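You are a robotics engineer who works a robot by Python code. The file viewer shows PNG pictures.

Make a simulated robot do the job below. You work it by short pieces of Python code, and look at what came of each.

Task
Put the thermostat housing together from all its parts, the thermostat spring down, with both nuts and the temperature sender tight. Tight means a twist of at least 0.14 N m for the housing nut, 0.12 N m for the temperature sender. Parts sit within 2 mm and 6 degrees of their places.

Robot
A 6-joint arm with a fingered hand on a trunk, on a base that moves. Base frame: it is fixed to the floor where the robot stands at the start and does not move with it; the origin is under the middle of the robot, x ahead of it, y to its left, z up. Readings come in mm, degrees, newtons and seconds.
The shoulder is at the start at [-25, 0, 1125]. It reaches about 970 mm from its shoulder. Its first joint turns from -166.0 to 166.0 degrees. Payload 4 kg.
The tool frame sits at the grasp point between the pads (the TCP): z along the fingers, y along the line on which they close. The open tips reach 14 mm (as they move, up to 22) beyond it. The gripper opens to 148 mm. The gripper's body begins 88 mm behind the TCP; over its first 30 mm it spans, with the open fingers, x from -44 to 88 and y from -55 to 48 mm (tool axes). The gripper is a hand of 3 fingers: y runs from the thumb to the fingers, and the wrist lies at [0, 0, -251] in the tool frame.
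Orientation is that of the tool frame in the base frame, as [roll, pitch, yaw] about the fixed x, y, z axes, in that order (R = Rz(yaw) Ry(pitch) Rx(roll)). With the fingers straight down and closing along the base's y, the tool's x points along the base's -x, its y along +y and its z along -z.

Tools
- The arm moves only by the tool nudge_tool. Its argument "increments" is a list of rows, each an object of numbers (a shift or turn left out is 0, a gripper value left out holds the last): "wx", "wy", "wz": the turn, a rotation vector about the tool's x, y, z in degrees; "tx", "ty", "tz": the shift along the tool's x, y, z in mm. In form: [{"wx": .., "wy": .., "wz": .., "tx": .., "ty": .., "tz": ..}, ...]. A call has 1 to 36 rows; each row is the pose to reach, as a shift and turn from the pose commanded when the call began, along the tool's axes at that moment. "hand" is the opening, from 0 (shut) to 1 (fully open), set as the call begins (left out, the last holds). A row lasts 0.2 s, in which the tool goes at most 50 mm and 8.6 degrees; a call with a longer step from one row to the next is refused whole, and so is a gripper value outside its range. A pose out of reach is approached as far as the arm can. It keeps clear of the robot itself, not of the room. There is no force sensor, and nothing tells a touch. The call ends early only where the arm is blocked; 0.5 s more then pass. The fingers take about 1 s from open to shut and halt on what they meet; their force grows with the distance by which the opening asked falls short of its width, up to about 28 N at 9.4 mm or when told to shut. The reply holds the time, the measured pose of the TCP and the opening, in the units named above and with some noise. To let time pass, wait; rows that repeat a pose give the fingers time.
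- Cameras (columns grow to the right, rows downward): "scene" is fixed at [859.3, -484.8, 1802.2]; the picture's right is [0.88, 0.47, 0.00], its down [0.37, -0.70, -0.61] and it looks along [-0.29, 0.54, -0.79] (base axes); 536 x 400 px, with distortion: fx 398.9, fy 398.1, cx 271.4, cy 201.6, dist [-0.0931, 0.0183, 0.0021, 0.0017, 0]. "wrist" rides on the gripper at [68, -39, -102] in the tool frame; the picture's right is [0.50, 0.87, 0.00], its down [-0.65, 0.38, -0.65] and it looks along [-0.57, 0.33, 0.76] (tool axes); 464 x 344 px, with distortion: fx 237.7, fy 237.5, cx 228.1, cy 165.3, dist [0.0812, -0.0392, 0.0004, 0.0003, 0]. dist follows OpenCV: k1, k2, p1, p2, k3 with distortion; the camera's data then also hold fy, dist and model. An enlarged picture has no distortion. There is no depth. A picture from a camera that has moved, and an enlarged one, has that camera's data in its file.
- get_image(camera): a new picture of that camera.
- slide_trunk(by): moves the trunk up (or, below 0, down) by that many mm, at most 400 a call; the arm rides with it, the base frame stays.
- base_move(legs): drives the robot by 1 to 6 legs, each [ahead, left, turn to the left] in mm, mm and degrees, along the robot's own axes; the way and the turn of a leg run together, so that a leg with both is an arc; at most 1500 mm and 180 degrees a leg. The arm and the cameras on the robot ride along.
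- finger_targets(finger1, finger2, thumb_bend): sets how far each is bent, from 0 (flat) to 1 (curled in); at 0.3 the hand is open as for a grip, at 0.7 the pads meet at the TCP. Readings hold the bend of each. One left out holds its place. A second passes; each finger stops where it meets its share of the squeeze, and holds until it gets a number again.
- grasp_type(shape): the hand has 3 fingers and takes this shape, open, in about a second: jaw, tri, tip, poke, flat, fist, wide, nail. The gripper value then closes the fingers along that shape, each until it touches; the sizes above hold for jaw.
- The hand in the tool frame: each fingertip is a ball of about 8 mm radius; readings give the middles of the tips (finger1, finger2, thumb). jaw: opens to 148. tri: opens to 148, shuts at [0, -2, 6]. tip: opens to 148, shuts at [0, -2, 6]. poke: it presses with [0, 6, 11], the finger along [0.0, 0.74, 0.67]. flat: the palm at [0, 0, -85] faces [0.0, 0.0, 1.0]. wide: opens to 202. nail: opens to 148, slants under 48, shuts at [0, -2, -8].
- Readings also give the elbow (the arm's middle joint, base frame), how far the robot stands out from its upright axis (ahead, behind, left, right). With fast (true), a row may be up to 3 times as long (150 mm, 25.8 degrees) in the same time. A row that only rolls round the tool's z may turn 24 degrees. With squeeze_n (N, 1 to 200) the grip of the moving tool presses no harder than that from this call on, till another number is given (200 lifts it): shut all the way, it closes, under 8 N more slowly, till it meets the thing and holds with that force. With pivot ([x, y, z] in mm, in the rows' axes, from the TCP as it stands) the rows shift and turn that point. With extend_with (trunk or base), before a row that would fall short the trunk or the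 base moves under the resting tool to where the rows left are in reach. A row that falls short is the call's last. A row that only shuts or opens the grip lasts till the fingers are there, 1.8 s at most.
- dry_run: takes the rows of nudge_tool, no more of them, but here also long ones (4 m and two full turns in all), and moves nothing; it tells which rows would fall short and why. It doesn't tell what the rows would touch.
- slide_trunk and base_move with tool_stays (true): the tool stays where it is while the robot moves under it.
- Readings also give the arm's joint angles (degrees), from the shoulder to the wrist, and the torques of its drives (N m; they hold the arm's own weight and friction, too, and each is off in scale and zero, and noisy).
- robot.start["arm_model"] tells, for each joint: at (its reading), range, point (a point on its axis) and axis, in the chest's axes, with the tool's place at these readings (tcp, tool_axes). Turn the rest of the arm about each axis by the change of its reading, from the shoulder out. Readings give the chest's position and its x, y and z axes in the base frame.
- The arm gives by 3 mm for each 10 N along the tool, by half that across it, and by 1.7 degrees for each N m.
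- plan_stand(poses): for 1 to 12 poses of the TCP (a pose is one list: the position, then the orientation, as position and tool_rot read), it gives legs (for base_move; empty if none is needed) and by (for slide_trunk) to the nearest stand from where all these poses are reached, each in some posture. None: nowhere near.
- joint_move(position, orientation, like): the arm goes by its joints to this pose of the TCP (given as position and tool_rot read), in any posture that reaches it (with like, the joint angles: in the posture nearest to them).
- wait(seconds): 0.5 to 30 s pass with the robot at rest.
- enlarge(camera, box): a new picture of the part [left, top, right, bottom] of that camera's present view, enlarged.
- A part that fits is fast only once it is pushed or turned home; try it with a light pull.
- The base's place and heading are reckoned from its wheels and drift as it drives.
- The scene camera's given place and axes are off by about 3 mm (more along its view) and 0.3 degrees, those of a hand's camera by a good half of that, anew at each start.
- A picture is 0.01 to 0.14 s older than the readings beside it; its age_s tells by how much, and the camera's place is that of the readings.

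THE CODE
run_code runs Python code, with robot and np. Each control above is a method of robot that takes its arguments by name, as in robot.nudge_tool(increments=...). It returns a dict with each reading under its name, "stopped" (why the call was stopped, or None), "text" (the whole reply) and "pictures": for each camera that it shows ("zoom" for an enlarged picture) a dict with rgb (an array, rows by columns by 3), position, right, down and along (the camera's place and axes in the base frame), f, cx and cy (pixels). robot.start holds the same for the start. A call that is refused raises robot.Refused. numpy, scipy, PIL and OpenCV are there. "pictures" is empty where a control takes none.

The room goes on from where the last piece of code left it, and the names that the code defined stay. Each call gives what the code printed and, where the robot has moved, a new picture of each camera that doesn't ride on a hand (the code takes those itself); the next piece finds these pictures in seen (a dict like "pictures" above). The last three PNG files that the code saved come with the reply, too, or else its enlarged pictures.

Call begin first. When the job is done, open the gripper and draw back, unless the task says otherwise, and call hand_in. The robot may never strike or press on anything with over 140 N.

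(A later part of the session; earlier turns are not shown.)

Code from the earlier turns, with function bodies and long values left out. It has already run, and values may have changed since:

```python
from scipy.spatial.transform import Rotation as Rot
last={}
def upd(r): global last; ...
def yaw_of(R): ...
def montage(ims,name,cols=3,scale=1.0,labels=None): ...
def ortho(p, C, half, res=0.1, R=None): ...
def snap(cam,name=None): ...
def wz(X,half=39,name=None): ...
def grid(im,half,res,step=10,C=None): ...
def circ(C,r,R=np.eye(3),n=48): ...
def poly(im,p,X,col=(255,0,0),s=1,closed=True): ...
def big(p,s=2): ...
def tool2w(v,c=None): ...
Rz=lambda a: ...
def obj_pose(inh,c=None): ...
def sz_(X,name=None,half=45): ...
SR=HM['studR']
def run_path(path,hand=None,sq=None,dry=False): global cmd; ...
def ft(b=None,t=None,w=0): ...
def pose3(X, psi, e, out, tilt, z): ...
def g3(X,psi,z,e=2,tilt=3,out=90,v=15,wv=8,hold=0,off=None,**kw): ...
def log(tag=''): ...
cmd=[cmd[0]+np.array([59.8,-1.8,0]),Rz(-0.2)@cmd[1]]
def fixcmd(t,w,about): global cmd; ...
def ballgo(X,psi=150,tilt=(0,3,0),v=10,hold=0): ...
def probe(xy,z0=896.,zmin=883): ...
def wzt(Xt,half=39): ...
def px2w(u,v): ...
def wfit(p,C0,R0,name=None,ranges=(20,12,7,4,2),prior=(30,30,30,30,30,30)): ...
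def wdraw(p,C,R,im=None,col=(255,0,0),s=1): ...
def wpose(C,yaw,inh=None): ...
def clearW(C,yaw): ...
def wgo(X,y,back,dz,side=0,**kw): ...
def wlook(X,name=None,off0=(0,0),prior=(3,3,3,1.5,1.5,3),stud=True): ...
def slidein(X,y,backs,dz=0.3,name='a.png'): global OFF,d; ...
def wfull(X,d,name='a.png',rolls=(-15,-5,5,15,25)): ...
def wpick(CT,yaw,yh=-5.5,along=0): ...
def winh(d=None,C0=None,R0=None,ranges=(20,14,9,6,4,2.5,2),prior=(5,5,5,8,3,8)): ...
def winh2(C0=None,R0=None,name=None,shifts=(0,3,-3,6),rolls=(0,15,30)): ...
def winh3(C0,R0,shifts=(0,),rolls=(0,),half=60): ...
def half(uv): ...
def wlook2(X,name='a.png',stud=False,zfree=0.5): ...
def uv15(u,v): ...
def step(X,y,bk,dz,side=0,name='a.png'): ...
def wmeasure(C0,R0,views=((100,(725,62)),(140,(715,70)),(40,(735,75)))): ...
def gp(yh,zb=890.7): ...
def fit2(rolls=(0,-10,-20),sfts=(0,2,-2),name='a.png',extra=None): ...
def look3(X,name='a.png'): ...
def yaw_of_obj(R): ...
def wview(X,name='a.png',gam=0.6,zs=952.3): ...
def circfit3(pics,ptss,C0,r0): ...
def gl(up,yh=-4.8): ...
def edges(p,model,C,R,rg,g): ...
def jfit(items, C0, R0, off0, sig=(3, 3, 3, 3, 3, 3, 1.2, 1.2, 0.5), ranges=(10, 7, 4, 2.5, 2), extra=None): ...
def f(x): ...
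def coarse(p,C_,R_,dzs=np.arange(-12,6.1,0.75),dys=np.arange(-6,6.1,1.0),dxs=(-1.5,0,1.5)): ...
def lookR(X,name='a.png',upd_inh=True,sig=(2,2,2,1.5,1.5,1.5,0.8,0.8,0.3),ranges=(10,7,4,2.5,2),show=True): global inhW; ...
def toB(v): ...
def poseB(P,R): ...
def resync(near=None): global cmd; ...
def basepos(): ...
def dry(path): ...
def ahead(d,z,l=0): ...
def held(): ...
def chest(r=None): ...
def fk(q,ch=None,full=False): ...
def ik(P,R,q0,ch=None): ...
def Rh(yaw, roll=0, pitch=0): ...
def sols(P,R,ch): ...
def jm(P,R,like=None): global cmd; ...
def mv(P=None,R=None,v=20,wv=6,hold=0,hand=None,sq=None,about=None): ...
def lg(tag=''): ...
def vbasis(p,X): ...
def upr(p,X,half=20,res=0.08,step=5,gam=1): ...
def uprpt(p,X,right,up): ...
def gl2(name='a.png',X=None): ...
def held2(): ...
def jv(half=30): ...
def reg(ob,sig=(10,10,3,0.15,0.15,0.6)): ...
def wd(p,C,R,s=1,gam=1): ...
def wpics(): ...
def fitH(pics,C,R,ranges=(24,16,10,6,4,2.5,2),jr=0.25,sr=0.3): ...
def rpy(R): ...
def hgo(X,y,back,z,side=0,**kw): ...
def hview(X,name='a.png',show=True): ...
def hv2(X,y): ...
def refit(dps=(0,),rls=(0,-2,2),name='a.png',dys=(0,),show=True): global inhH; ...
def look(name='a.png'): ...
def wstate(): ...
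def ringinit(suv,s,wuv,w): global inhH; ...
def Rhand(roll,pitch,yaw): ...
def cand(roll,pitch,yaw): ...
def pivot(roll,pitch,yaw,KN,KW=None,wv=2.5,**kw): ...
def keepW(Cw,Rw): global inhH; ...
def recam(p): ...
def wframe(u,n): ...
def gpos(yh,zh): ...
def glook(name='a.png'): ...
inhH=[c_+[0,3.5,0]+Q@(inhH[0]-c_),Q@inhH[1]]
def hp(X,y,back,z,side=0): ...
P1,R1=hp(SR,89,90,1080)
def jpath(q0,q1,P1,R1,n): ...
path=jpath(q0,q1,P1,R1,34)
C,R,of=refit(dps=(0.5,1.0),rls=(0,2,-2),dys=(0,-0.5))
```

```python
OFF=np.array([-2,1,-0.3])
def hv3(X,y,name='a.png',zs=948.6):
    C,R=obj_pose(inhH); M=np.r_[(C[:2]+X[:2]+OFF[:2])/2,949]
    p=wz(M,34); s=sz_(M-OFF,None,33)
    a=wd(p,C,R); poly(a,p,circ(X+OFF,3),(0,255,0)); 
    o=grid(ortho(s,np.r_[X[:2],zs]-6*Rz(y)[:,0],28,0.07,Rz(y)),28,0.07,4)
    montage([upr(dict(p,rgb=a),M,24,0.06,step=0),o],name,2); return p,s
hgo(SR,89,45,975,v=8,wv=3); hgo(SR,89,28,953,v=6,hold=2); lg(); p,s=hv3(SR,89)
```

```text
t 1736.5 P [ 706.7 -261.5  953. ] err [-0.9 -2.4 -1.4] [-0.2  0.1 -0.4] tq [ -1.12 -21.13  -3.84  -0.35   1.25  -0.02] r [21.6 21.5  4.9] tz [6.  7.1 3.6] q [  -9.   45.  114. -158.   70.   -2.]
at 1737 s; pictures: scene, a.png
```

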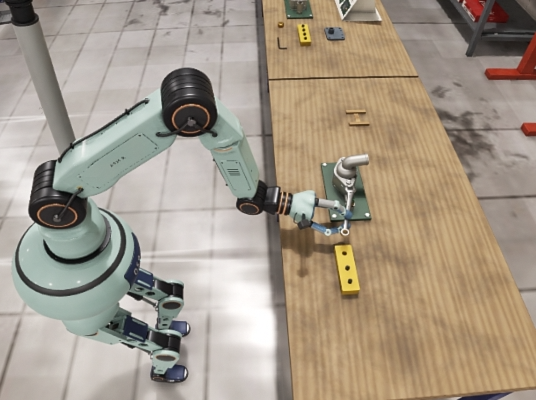

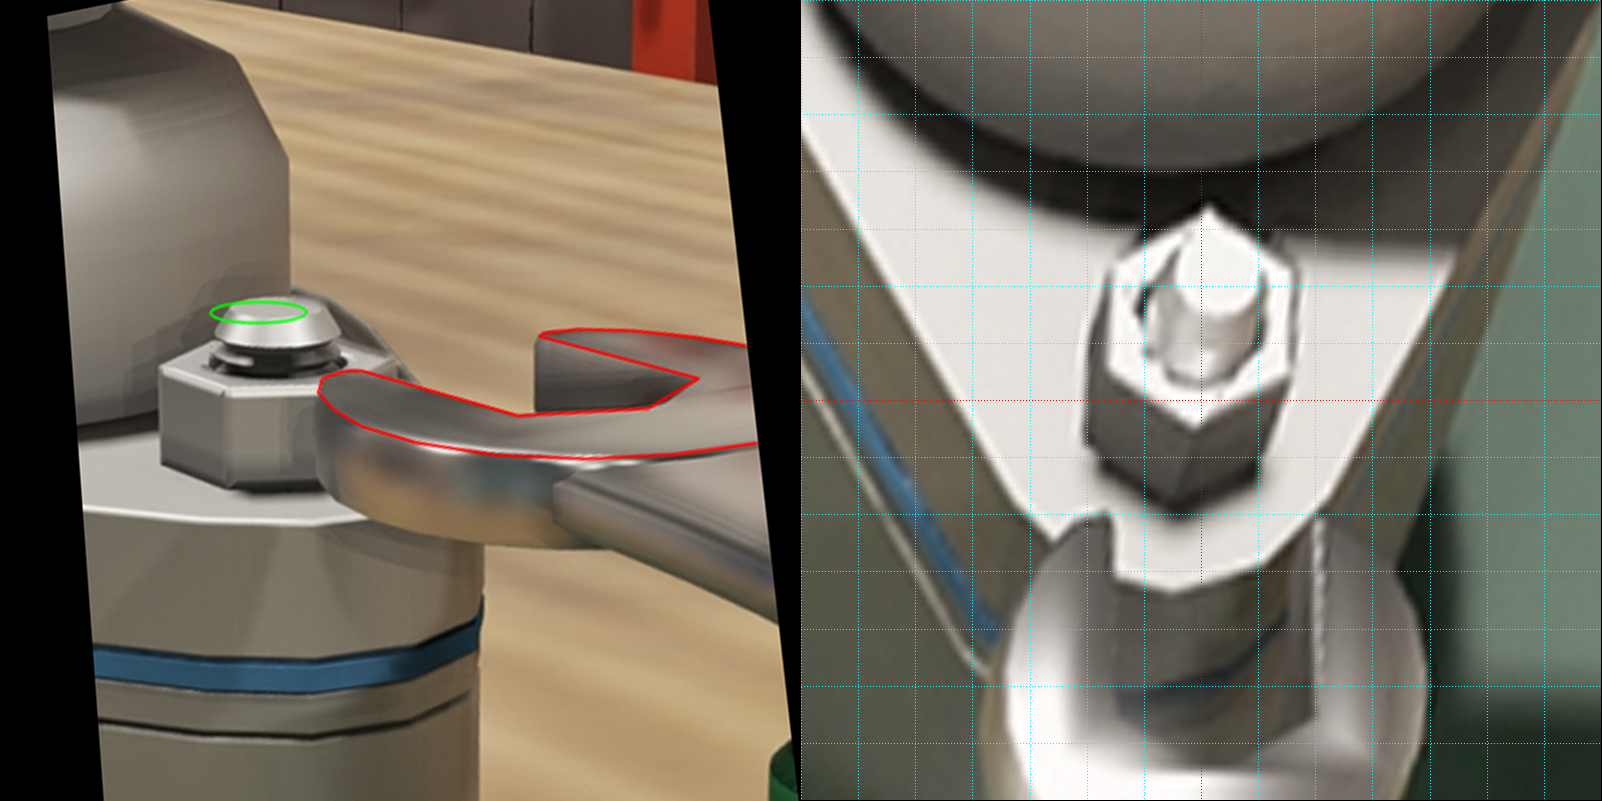

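```python
OFF=np.array([-1.3,0.3,0.0])
hgo(SR,85,24,951,v=3,wv=2); hgo(SR,85,16.5,949.6,v=2.5,hold=2); lg(); p,s=hv3(SR,85)
```

```text
t 1738.9 P [ 699.8 -248.4  949.9] err [ 0.9 -3.9 -0.7] [ 0.   0.1 -0.3] tq [ -1.27 -20.63  -3.86  -0.38   1.25  -0.06] r [21.6 21.5  4.9] tz [6.  7.1 3.6] q [ -13.   46.  113. -149.   71.   -4.]
at 1739 s; pictures: scene, a.png
```

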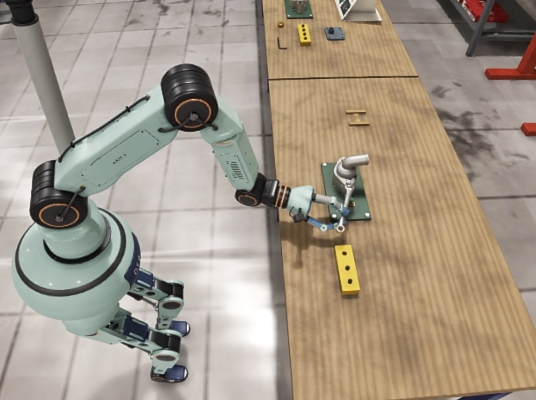

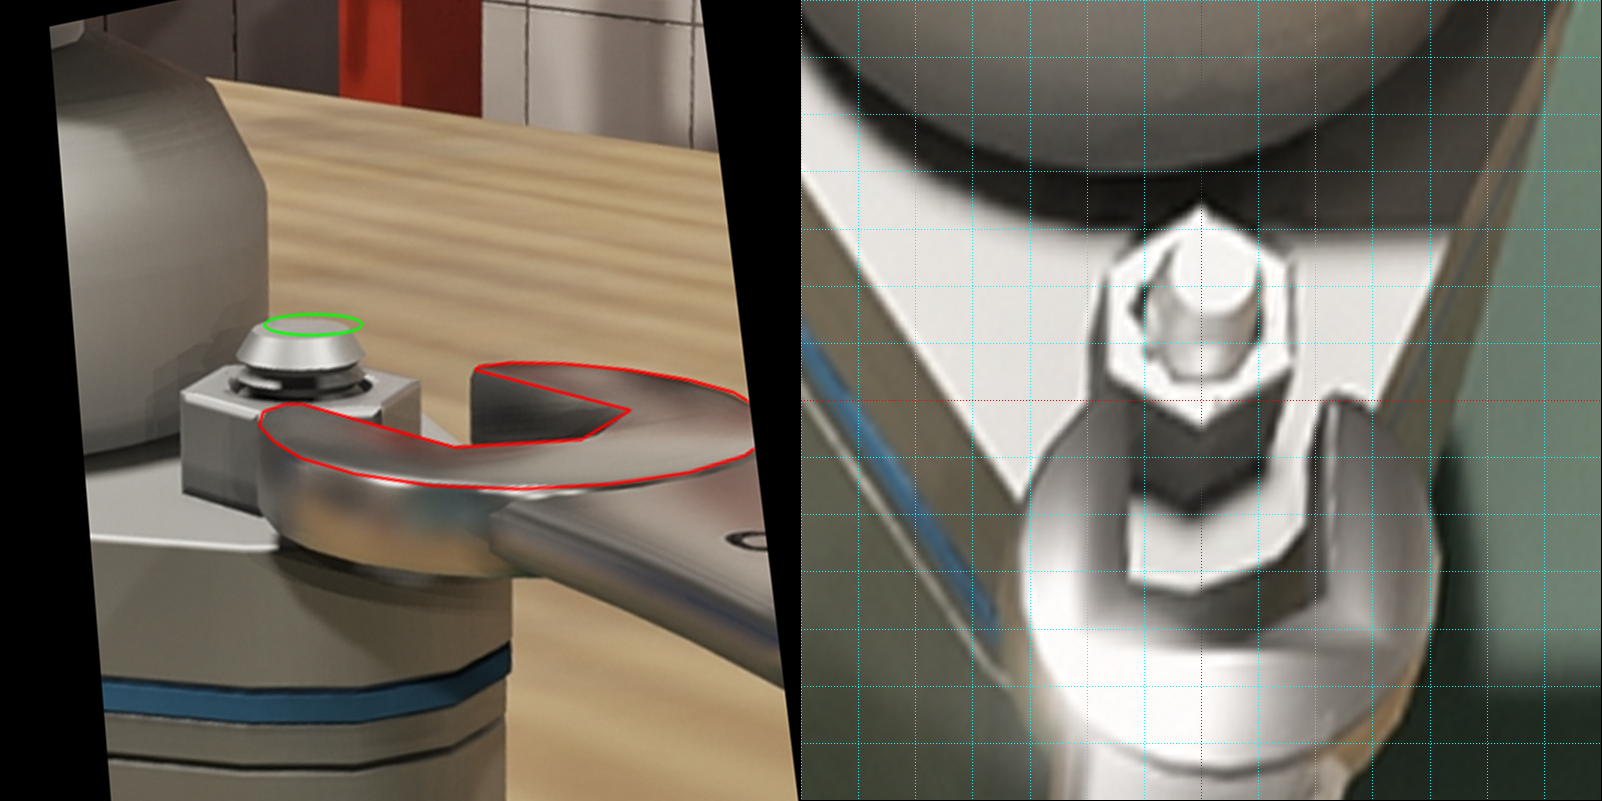

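```python
hgo(SR,85,16,949.6,side=1.8,v=2.5,hold=2); lg(); p,s=hv3(SR,85)
```

```text
t 1739.6 P [ 698.  -247.8  949.9] err [ 2.1 -2.5 -0.2] [ 0.   0.1 -0.3] tq [ -1.66 -20.61  -4.13  -0.36   1.28  -0.09] r [21.6 21.5  4.9] tz [6.  7.1 3.6] q [ -13.   46.  114. -149.   71.   -4.]
at 1740 s; pictures: scene, a.png
```

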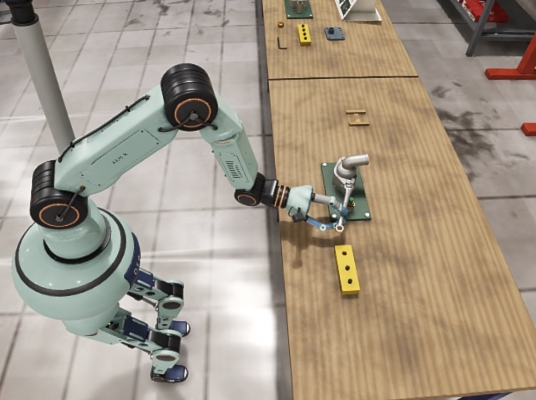

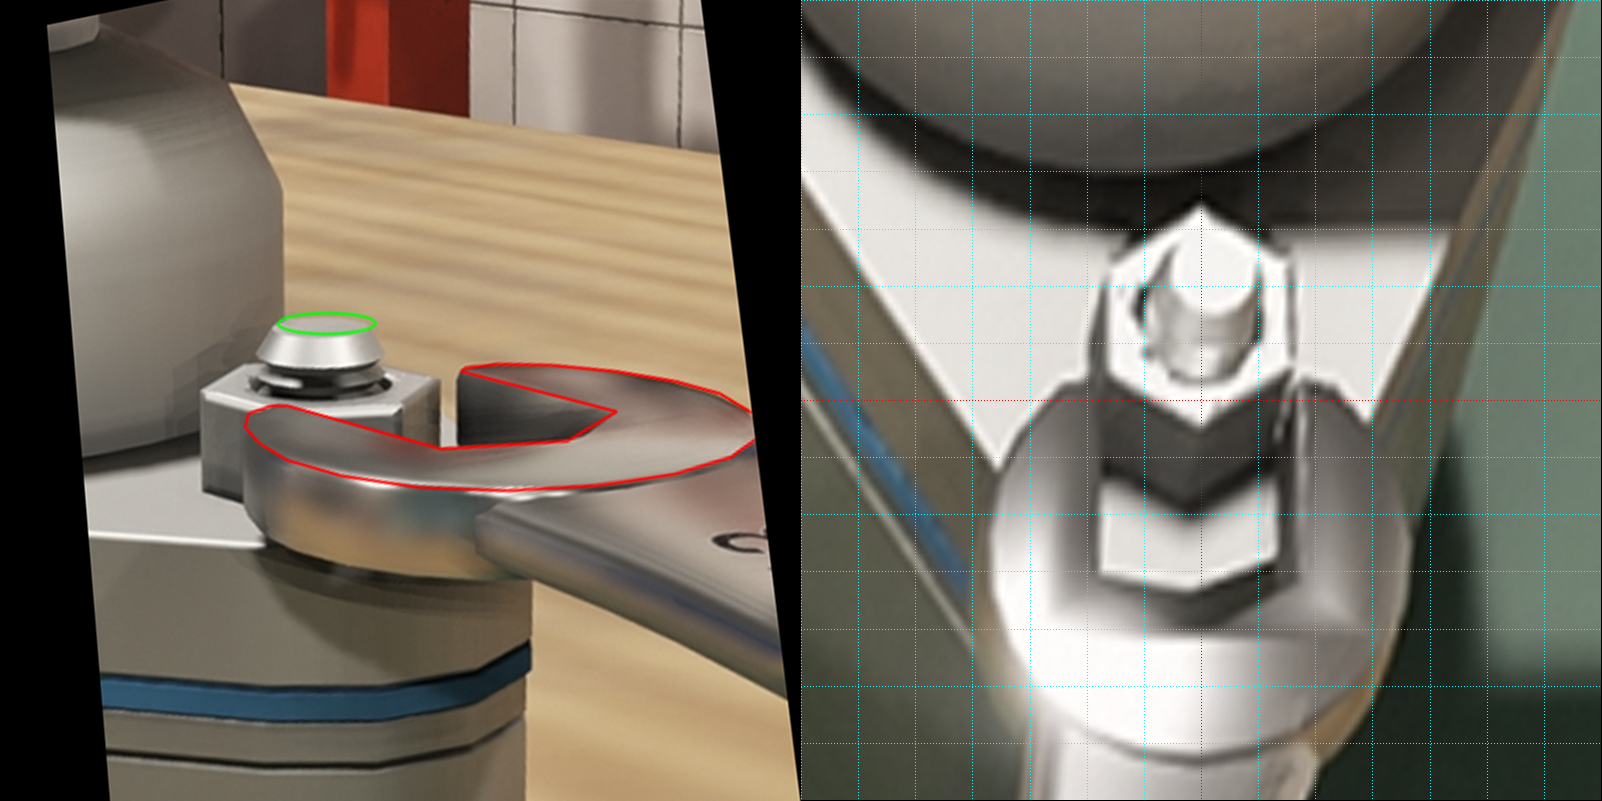

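```python
hgo(SR,85,10.5,949.4,side=1.6,v=1.5,hold=2); lg(); p,s=hv3(SR,85)
```

```text
t 1741.3 P [ 698.7 -242.3  949.7] err [ 1.9 -3.2 -1.5] [ 0.   0.1 -0.3] tq [ -1.75 -20.95  -3.83  -0.33   1.24  -0.07] r [19.  18.8  4.1] tz [6.6 4.9 4.7] q [ -14.   46.  113. -148.   71.   -4.]
at 1741 s; pictures: scene, a.png
```

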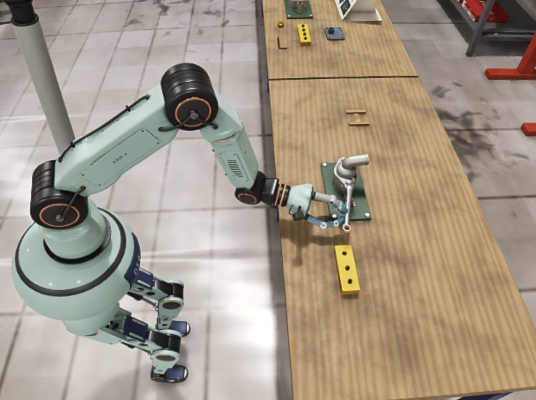

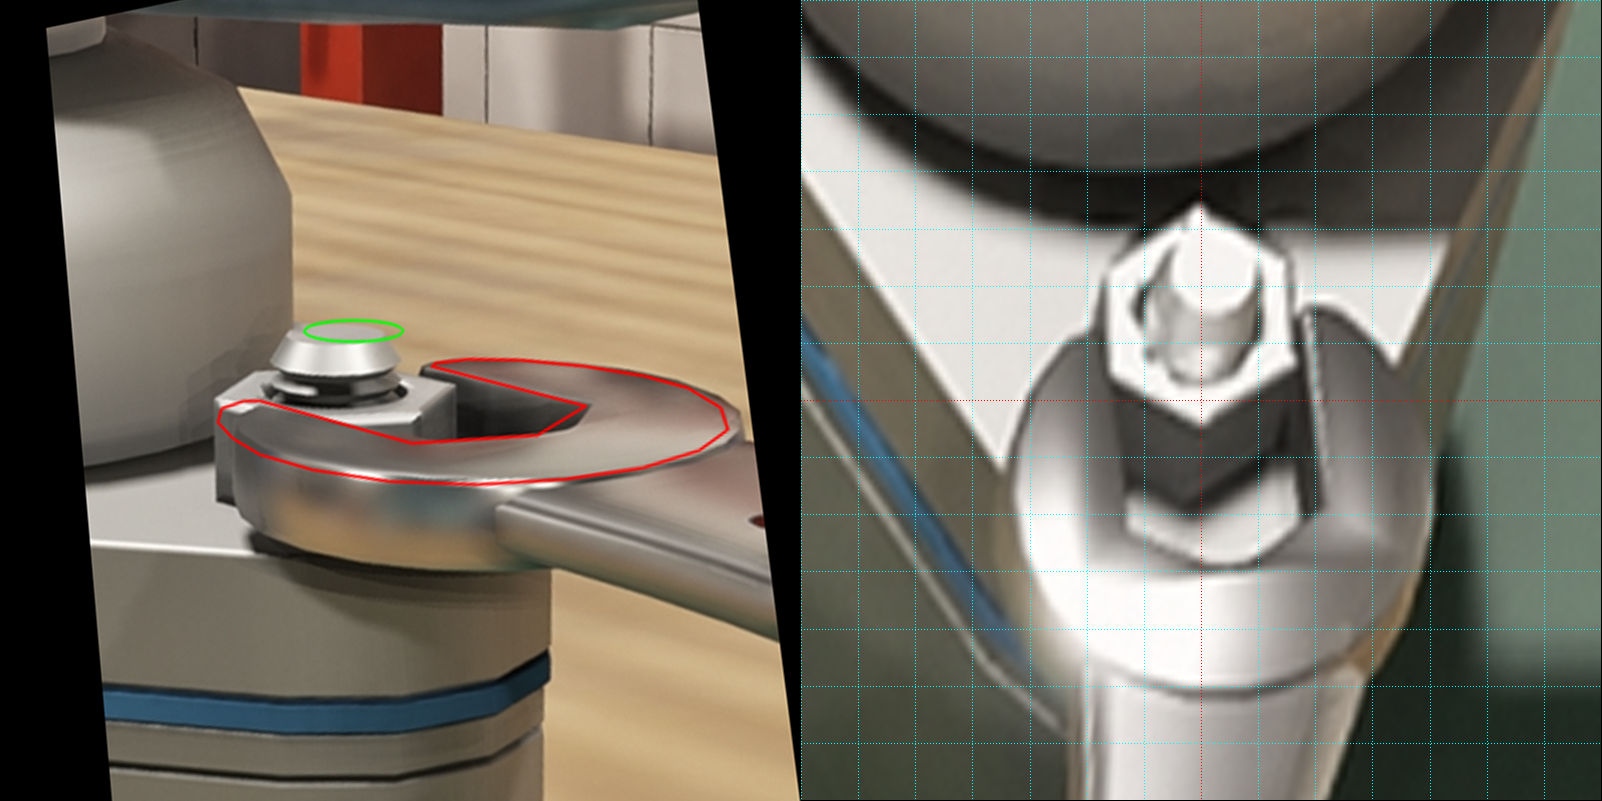

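```python
def glook2(name='a.png'):
    X=tool2w([0,3,6]); s=sz_(tool2w([-20,0,0]),None,36); g=wz(X+cmd[1]@[15,0,0],85)
    montage([s,g,snap('wrist')],name,3); return s,g
s,g=glook2('b.png'); montage([big(s,2)[200:800,250:850],upr(g,tool2w([15,3,10]),36,0.12,step=0)],'a.png',2); print(last['bend'],last['fingertips'])
```

```text
[0.64, 0.64, 0.72] [[16.0, 10.2, 6.6], [-16.2, 9.5, 4.9], [0.4, -4.1, 4.7]]
at 1741 s; pictures: b.png, a.png
```

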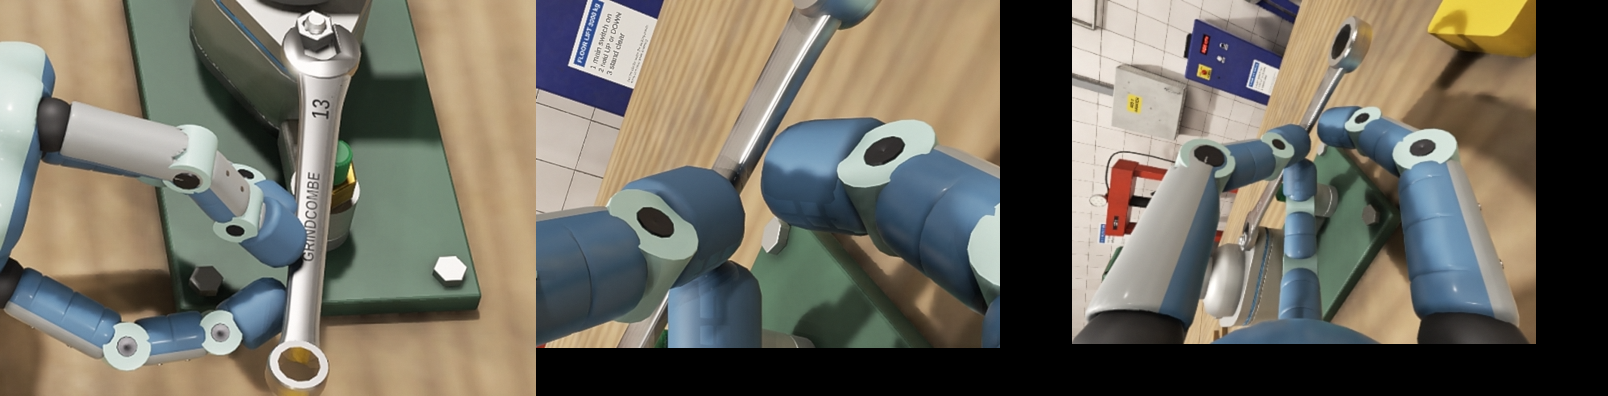

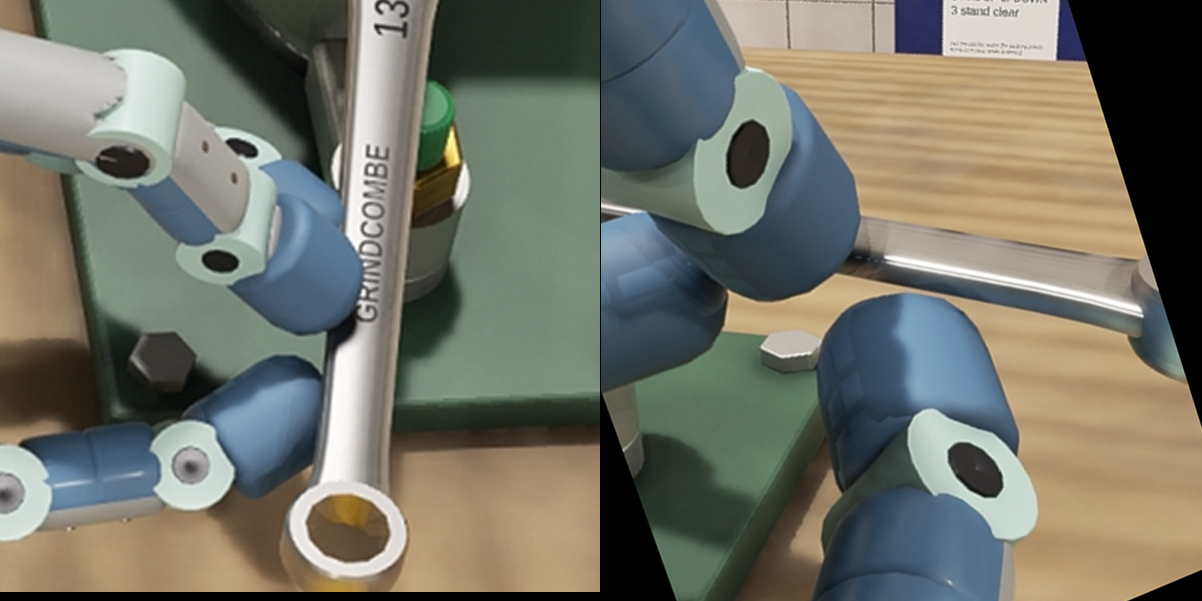

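```python
C,R=obj_pose(inhH); Q=Rz(5.8); keepW(C+[1.2,-0.3,0],Q@R)
C,R,of=refit(dps=(0,-1,1),rls=(0,3,-3),dys=(0,)); print('jaw rel nut',Rz(86).T@(C-of-SR))
for d_ in (40,60,83,100,116,135,151): print('  ',d_,(cmd[1].T@(C+R@Rz(-14.6)@np.array([-d_,0,-2.6])-cmd[0])).round(1),(C-of+R@Rz(-14.6)@np.array([-d_,0,-2.6])).round(1))
X=C+R@Rz(-14.6)@np.array([-62,0,-6]); g=wz(X,45); g2=wz(SR+OFF-[0,5,5],25)
montage([upr(g,X,28,0.08,step=0),upr(g2,SR+OFF-[0,5,5],17.5,0.05,step=0)],'b.png',2)
```

```text
[ 735.25 -148.34  949.17] [ 0.14 -0.03 91.49] [-2.24  1.01 -0.14] (277, 0.4)
  [ 735.27 -148.31  949.15] [ 0.15 -0.02 91.48] [-2.22  1.03 -0.15] (278, 0.42)
  [ 735.29 -148.3   949.15] [ 0.15 -0.03 91.49] [-2.22  1.02 -0.12] (277, 0.42)
inh [-100.06    7.14   10.16] [50.12 -7.72 16.06]
jaw rel nut [-10.95  -0.64  -2.98]
   40 [-60.1   6.2  12.1] [ 728.4 -188.3  946.7]
   60 [-40.2   4.5  12.9] [ 723.9 -207.7  946.7]
   83 [-17.3   2.5  13.9] [ 718.7 -230.1  946.7]
   100 [-0.4  1.  14.5] [ 714.8 -246.7  946.7]
   116 [15.5 -0.4 15.2] [ 711.2 -262.2  946.7]
   135 [34.4 -2.1 15.9] [ 706.9 -280.7  946.7]
   151 [50.3 -3.5 16.6] [ 703.2 -296.3  946.8]
at 1741 s; pictures: a.png, b.png
```

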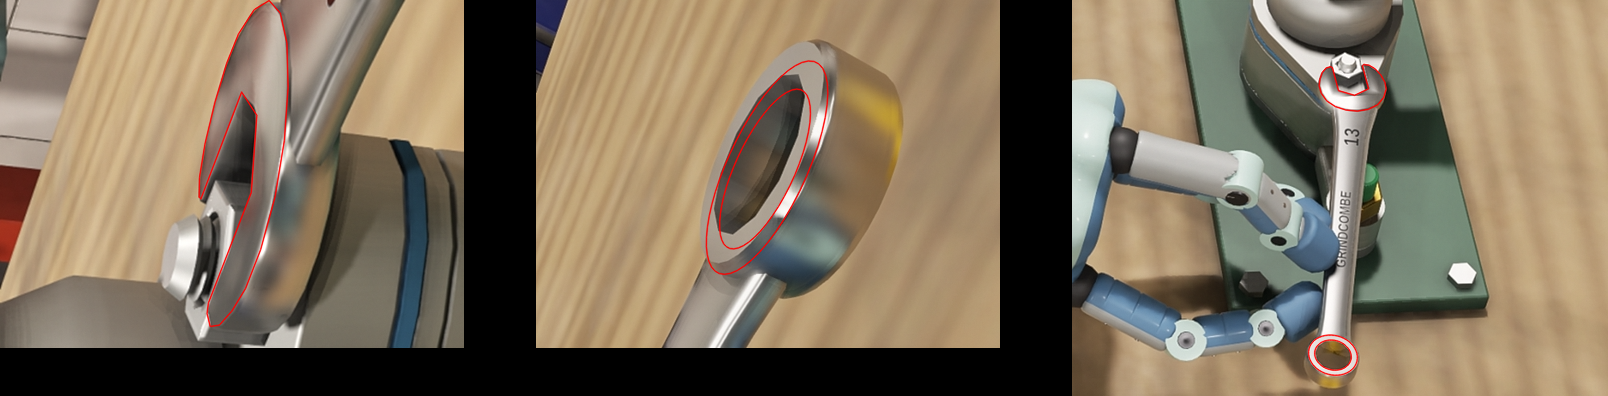

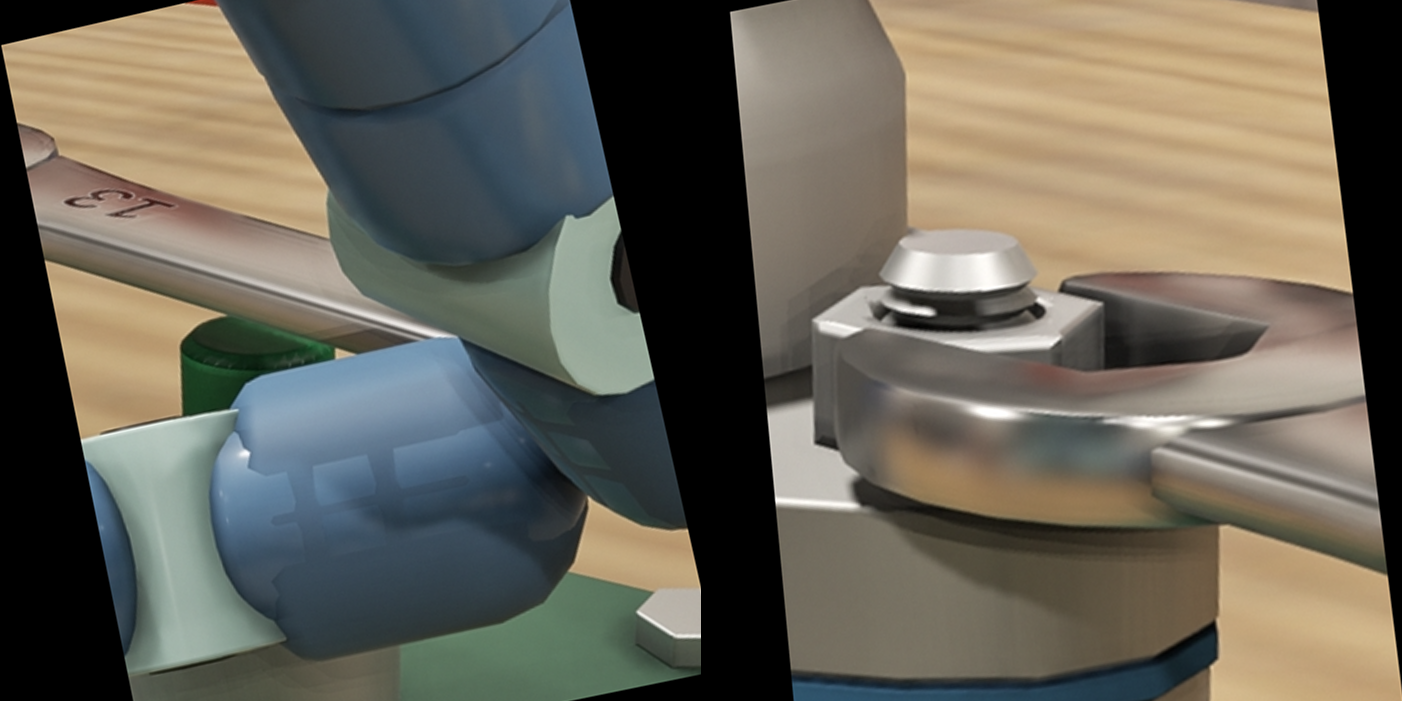

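```python
def hv4(X,y,name='a.png',zs=948.6):
    M=np.r_[X[:2]+OFF[:2]-4*Rz(y)[:2,0],948]; p=wz(M,28); s=sz_(M-OFF,None,33); s2=sz_(tool2w([0,0,5]),None,33); g=wz(tool2w([15,3,8]),85)
    o=grid(ortho(s,np.r_[X[:2],zs]-4*Rz(y)[:,0],24,0.08,Rz(y)),24,0.08,4)
    o2=ortho(s2,tool2w([5,2,5])-OFF,54,0.18,Rz(y))
    montage([upr(p,M,19.5,0.065,step=0),o,upr(g,tool2w([15,3,10]),36,0.12,step=0),o2],name,2,0.9); return p,s
mv(cmd[0]+4*Rz(86)[:,0],v=1.0,hold=2); lg(); hv4(SR,86);
```

```text
t 1742.9 P [ 699.  -238.3  949.7] err [ 0.9 -1.9 -0.5] [ 0.   0.1 -0.3] tq [ -1.55 -20.76  -3.79  -0.34   1.28  -0.08] r [19.  18.6  2. ] tz [6.6 6.6 3.6] q [ -14.   46.  113. -148.   71.   -4.]
at 1743 s; pictures: scene, a.png
```

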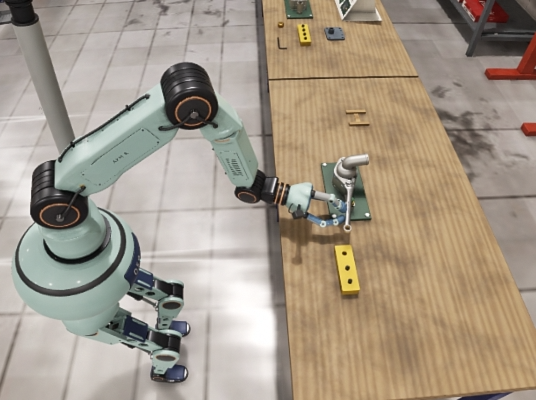

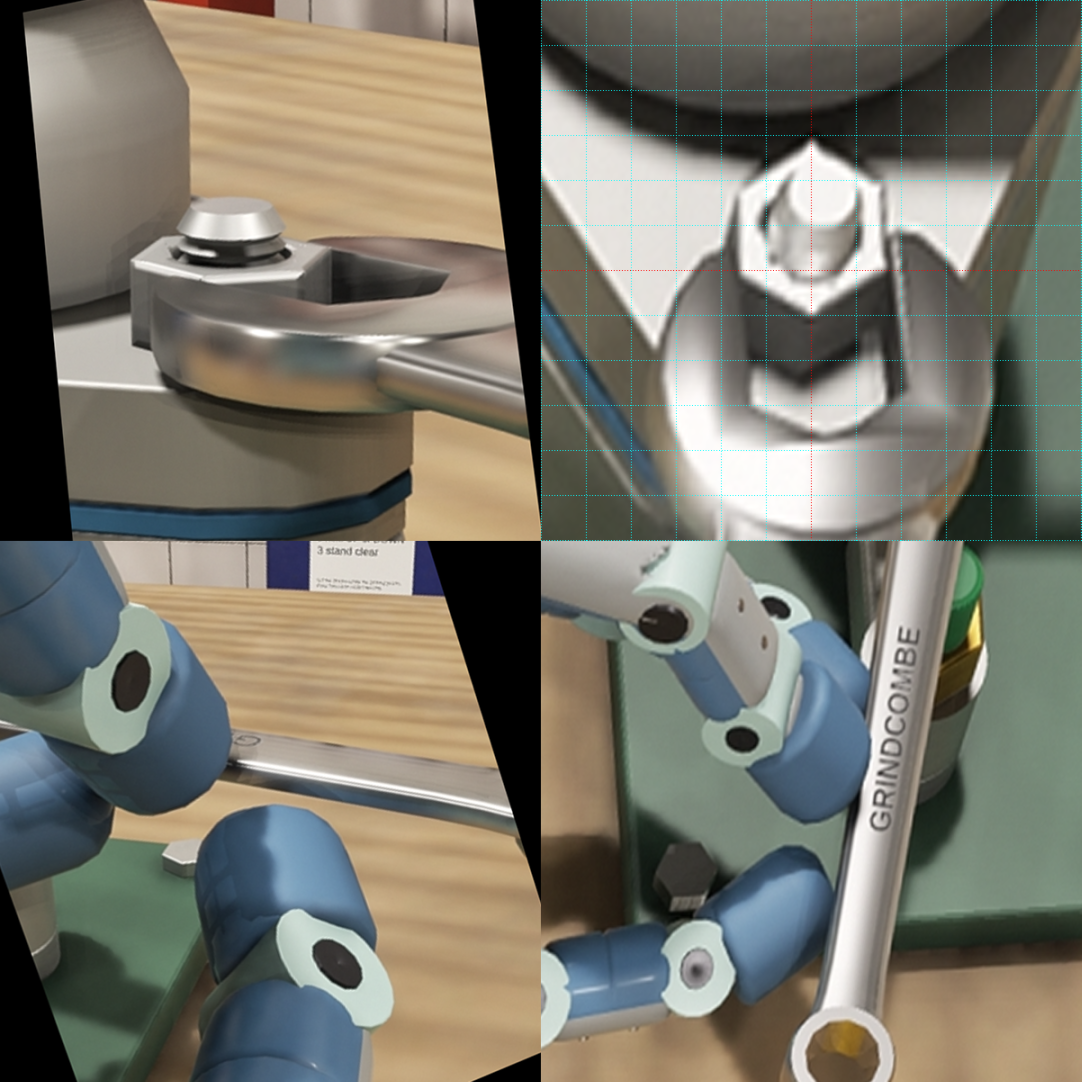

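```python
Cw,Rw=C,R; keepW(Cw+[0,0,0.3],Rw@Rot.from_euler('y',0.4,degrees=True).as_matrix())
C,R,of=refit(dps=(0,-0.6,0.6),rls=(0,3,-3),dys=(0,0.7)); print('jaw rel nut',Rz(86).T@(C-of-SR))
for d_ in (40,60,80,96,112,135,151): print('  ',d_,(cmd[1].T@(C+R@Rz(-14.6)@np.array([-d_,0,-2.6])-cmd[0])).round(1),(C-of+R@Rz(-14.6)@np.array([-d_,0,-2.6])).round(1))
print(last['fingertips'])
```

```text
[ 735.31 -149.9   948.77] [ 0.55  0.71 91.99] [-2.05  0.71 -0.72] (289, 0.31)
  [ 735.31 -149.9   948.78] [ 0.55  0.71 91.99] [-2.06  0.71 -0.72] (289, 0.33)
  [ 735.3  -149.9   948.77] [ 0.54  0.72 92.  ] [-2.05  0.69 -0.74] (288, 0.35)
inh [-94.65   6.9   11.48] [ 55.21 -10.31  18.36]
jaw rel nut [-12.23  -0.6   -2.79]
   40 [-54.7   5.4  13.7] [ 728.6 -189.6  947.5]
   60 [-34.9   3.3  14.6] [ 724.3 -209.1  947.8]
   80 [-15.    1.2  15.6] [ 719.9 -228.6  948.1]
   96 [ 0.9 -0.4 16.3] [ 716.4 -244.2  948.3]
   112 [16.8 -2.  17.1] [ 712.9 -259.8  948.6]
   135 [39.6 -4.4 18.1] [ 707.9 -282.2  948.9]
   151 [55.5 -6.  18.9] [ 704.4 -297.8  949.1]
[[16.0, 10.2, 6.6], [-16.0, 9.4, 6.6], [-0.1, -2.0, 3.6]]
at 1743 s; pictures: a.png
```

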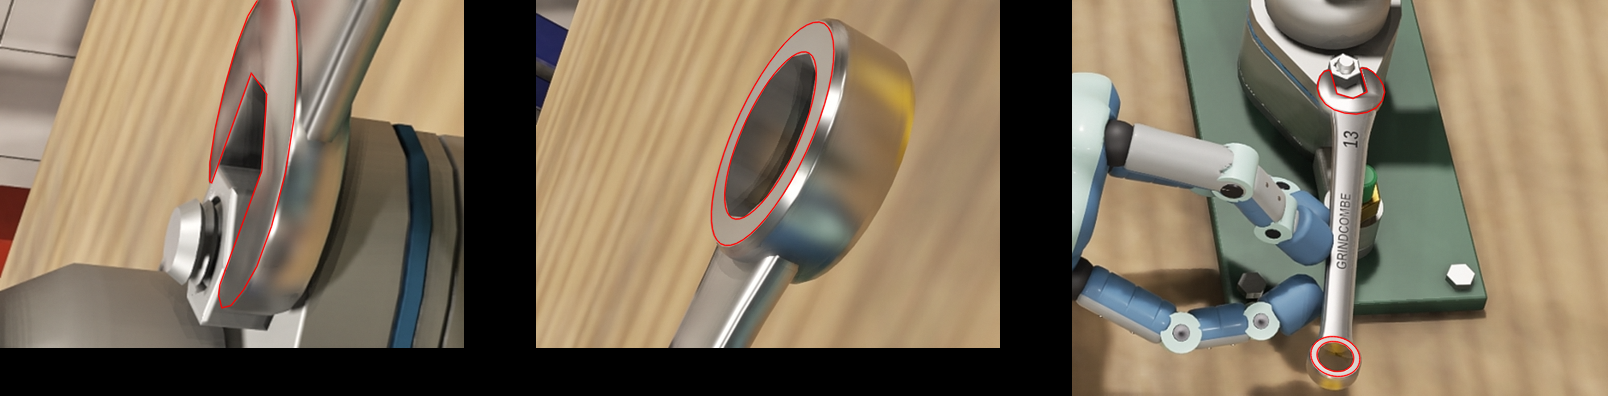

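```python
Cw,Rw=C,R; OFF=np.array([-2,0.7,-0.5])
def rotw(w,K,wv=2,hold=1,dt=(0,0,0)):
    KW=tool2w(K)+np.array(dt,float); R=Rot.from_rotvec(w,degrees=True).as_matrix()@cmd[1]; return mv(KW-R@np.array(K,float),R,about=K,wv=wv,v=2,hold=hold)
def hstate(fit=True,**kw):
    global Cw,Rw
    keepW(Cw,Rw)
    if fit:
        k=dict(dps=(0,-0.8,0.8),rls=(0,3,-3),dys=(0,),name='b.png'); k.update(kw); Cw,Rw,of=refit(**k); print('jaw rel nut',(Rz(YN).T@(Cw-of-XN)).round(1),'rpy',rpy(Rw).round(1))
    Ax=Rw@Rz(-14.6); o=cmd[1].T@(Cw-2.6*Ax[:,2]-cmd[0]); u=-cmd[1].T@Ax[:,0]; 
    for nm,t in zip(('f1','f2','th'),np.array(last['fingertips'])):
        l=Ax.T@(tool2w(t)-(Cw-2.6*Ax[:,2])); print('  ',nm,'d %.1f  left %.1f  up %.1f'%(-l[0],l[1],l[2]))
XN,YN=SR,86
upd(robot.finger_targets(thumb_bend=0.66)); hstate(False)
print(ik(cmd[0],Rz(8)@cmd[1],last['joint angles']))
rotw([0,0,8],[-16,3,8.5]); lg(); hstate(); hv4(XN,YN);
```

```text
f1 d 109.3  left 12.0  up -10.4
   f2 d 77.6  left 10.0  up -6.6
   th d 96.3  left 8.1  up 16.2
(array([ -10.64,   45.29,    0.  ,  116.11, -160.91,   71.3 ,   -0.35]), np.float64(5.3456865432494e-13))
 t 1745.5 P [ 701.  -239.9  949.7] err [ 1.4 -0.9 -1.5] [-0.1  0.3 -0.4] tq [ -1.4  -20.78  -3.54  -0.35   1.23  -0.06] r [19.  18.6 15.2] tz [6.6 6.6 6. ] q [ -10.   46.  115. -161.   71.   -1.]
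  [ 734.33 -150.26  948.8 ] [ 0.07  1.   92.33] [-2.72  1.07 -1.12] (292, 0.36)
  [ 734.35 -150.26  948.78] [ 0.03  1.01 92.34] [-2.67  1.11 -1.17] (291, 0.4)
  [ 734.33 -150.27  948.79] [ 0.07  1.01 92.31] [-2.78  1.1  -1.04] (292, 0.42)
inh [-93.08   5.23  21.35] [56.63 -9.32  8.22]
jaw rel nut [-13.   -0.3  -2.4] rpy [ 0.1  1.  92.3]
   f1 d 109.0  left 7.6  up -10.6
   f2 d 77.3  left 9.7  up -6.7
   th d 95.7  left 5.2  up 16.0
at 1746 s; pictures: scene, b.png, a.png
```

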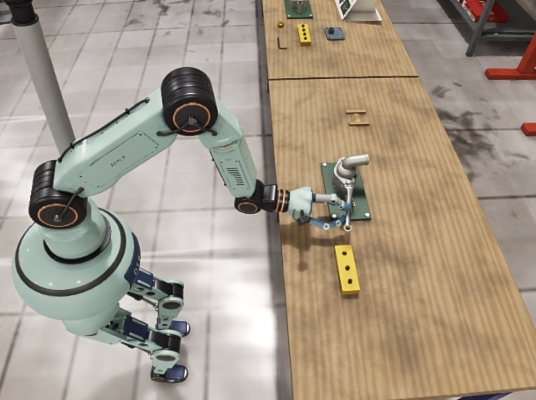

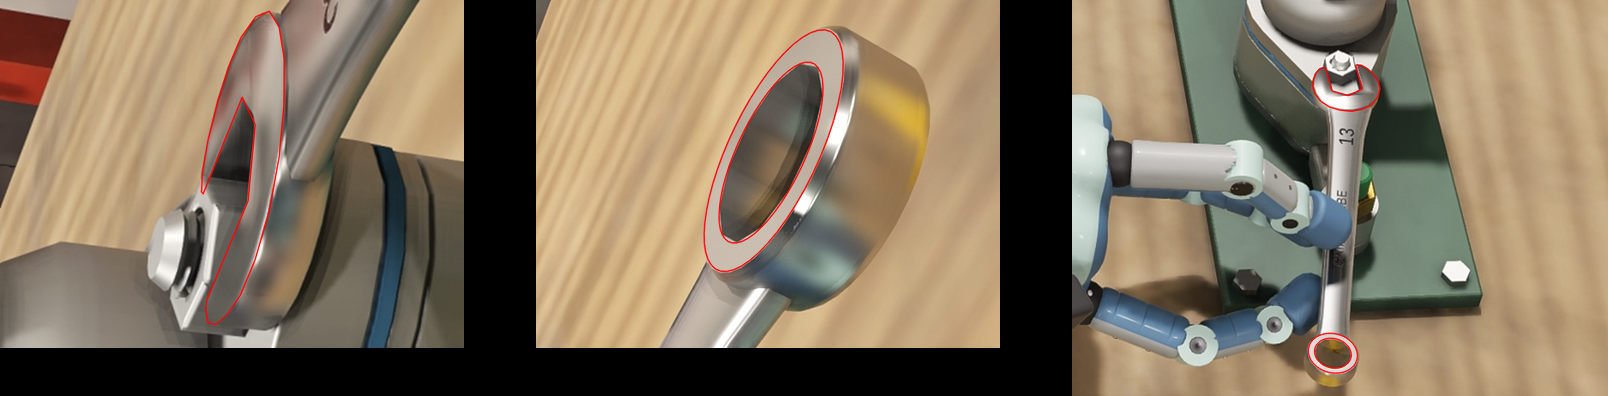

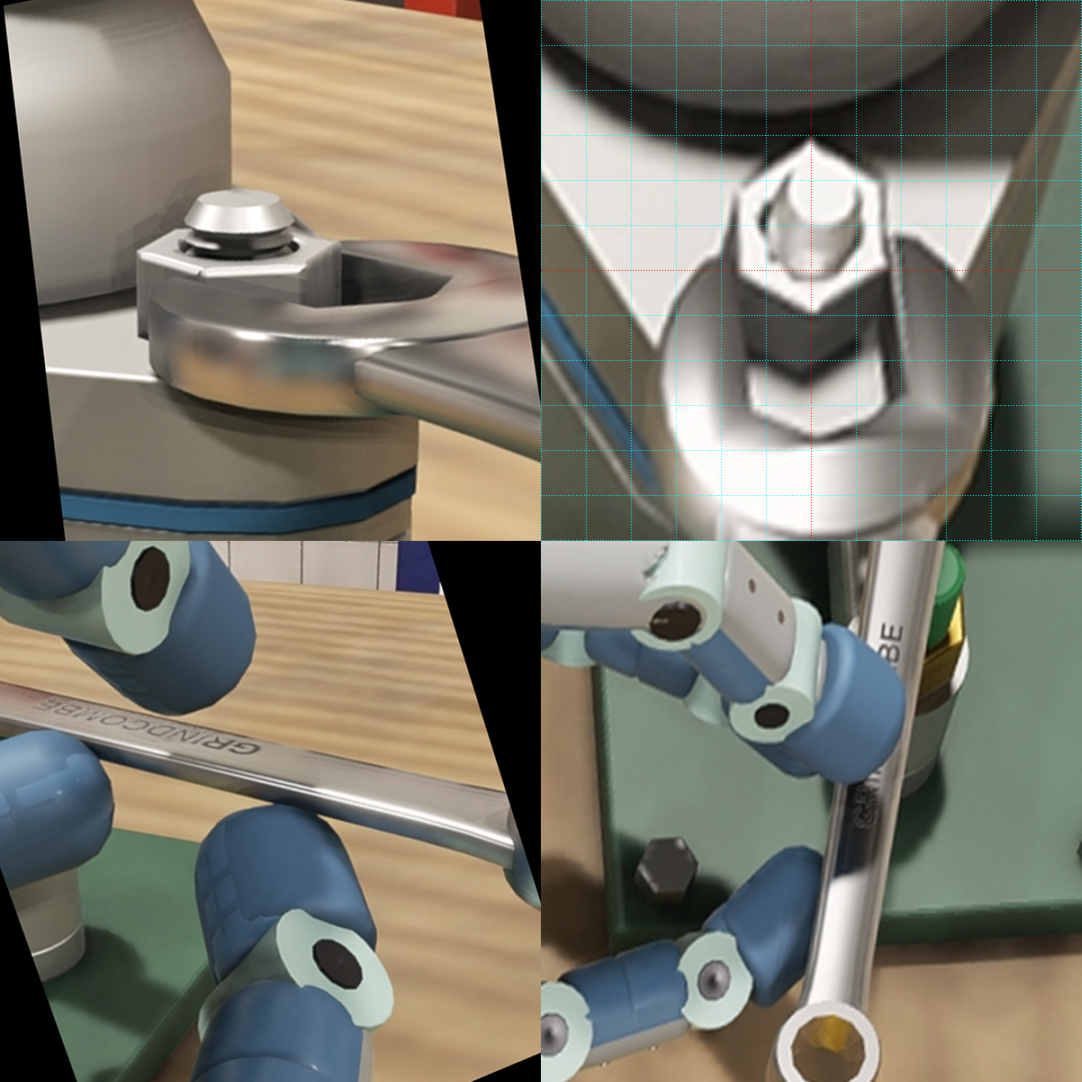

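```python
def hax():
    Ax=Rw@Rz(-14.6); y=yaw_of(Ax); return Rz(y)[:,0],Rz(y)[:,1]
ua,la=hax()
rotw(11*la,[10,3,8],wv=1.5); lg(); hstate()
```

```text
t 1747.8 P [ 701.1 -239.1  947.9] err [-0.1 -1.9 -0.7] [ 0.3  0.2 -0.3] tq [ -1.63 -20.43  -3.5   -0.3    1.21  -0.05] r [18.9 18.4 15.2] tz [5.8 6.7 6. ] q [ -11.   46.  115. -158.   70.  -12.]
  [ 736.19 -149.86  948.13] [ 1.69  0.82 93.08] [-1.56  0.25 -0.74] (267, 0.32)
  [ 735.98 -150.1   948.24] [ 1.87  0.76 93.08] [-1.73  0.11 -0.76] (264, 0.34)
  [ 734.8  -149.76  947.74] [ 3.96  0.58 92.99] [-2.91  0.84 -1.24] (249, 0.39)
inh [-92.72 -14.09  20.01] [57.51 -1.   13.3 ]
jaw rel nut [-11.7  -0.9  -3.4] rpy [ 1.7  0.8 93.1]
   f1 d 110.6  left 11.3  up -9.9
   f2 d 78.2  left 11.8  up -10.2
   th d 92.9  left 8.5  up 14.2
at 1748 s; pictures: scene, b.png
```

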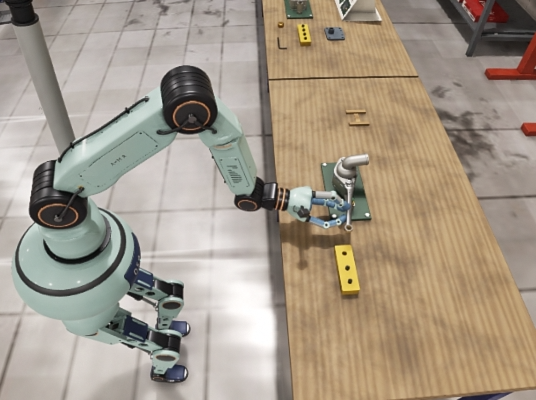

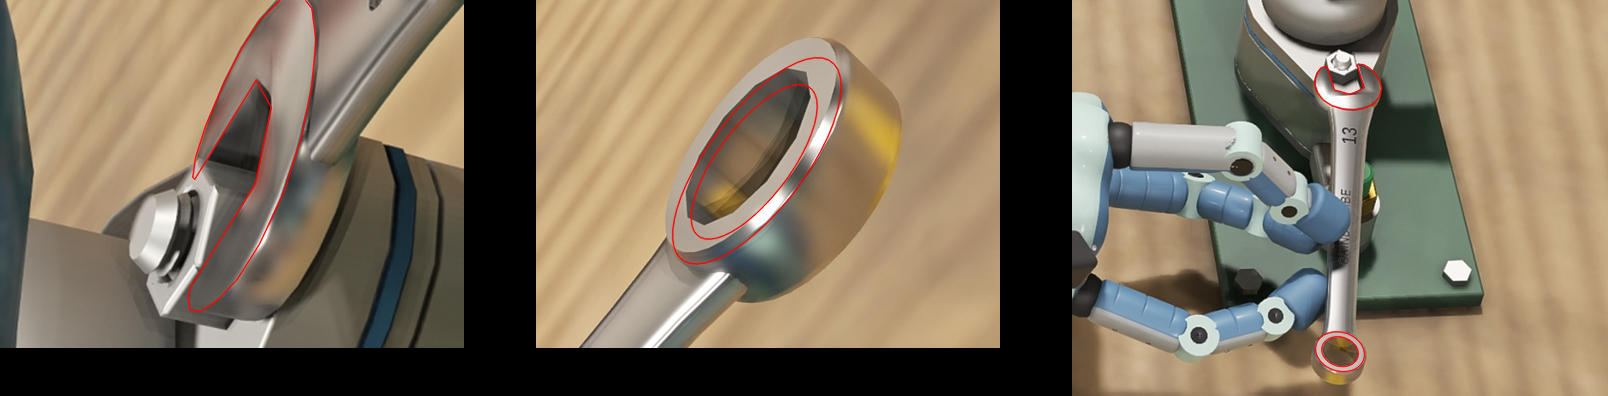

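```python
hstate(dps=(0.4,0.8),rls=(0,-2,2),dys=(0.5,1)); hv4(XN,YN);
```

```text
[ 735.84 -150.52  948.3 ] [ 1.45  1.52 93.  ] [-1.63  1.07 -1.02] (286, 0.4)
  [ 735.87 -150.52  948.29] [ 1.44  1.52 93.  ] [-1.6   1.05 -1.03] (287, 0.41)
  [ 735.47 -150.45  948.36] [ 1.26  1.57 93.09] [-1.84  1.21 -1.04] (285, 0.43)
inh [-92.   -14.14  19.74] [58.31 -2.6  12.53]
jaw rel nut [-13.2  -0.8  -3. ] rpy [ 1.4  1.5 93. ]
   f1 d 109.7  left 11.0  up -11.2
   f2 d 77.4  left 11.6  up -11.1
   th d 92.3  left 8.0  up 13.1
at 1748 s; pictures: b.png, a.png
```

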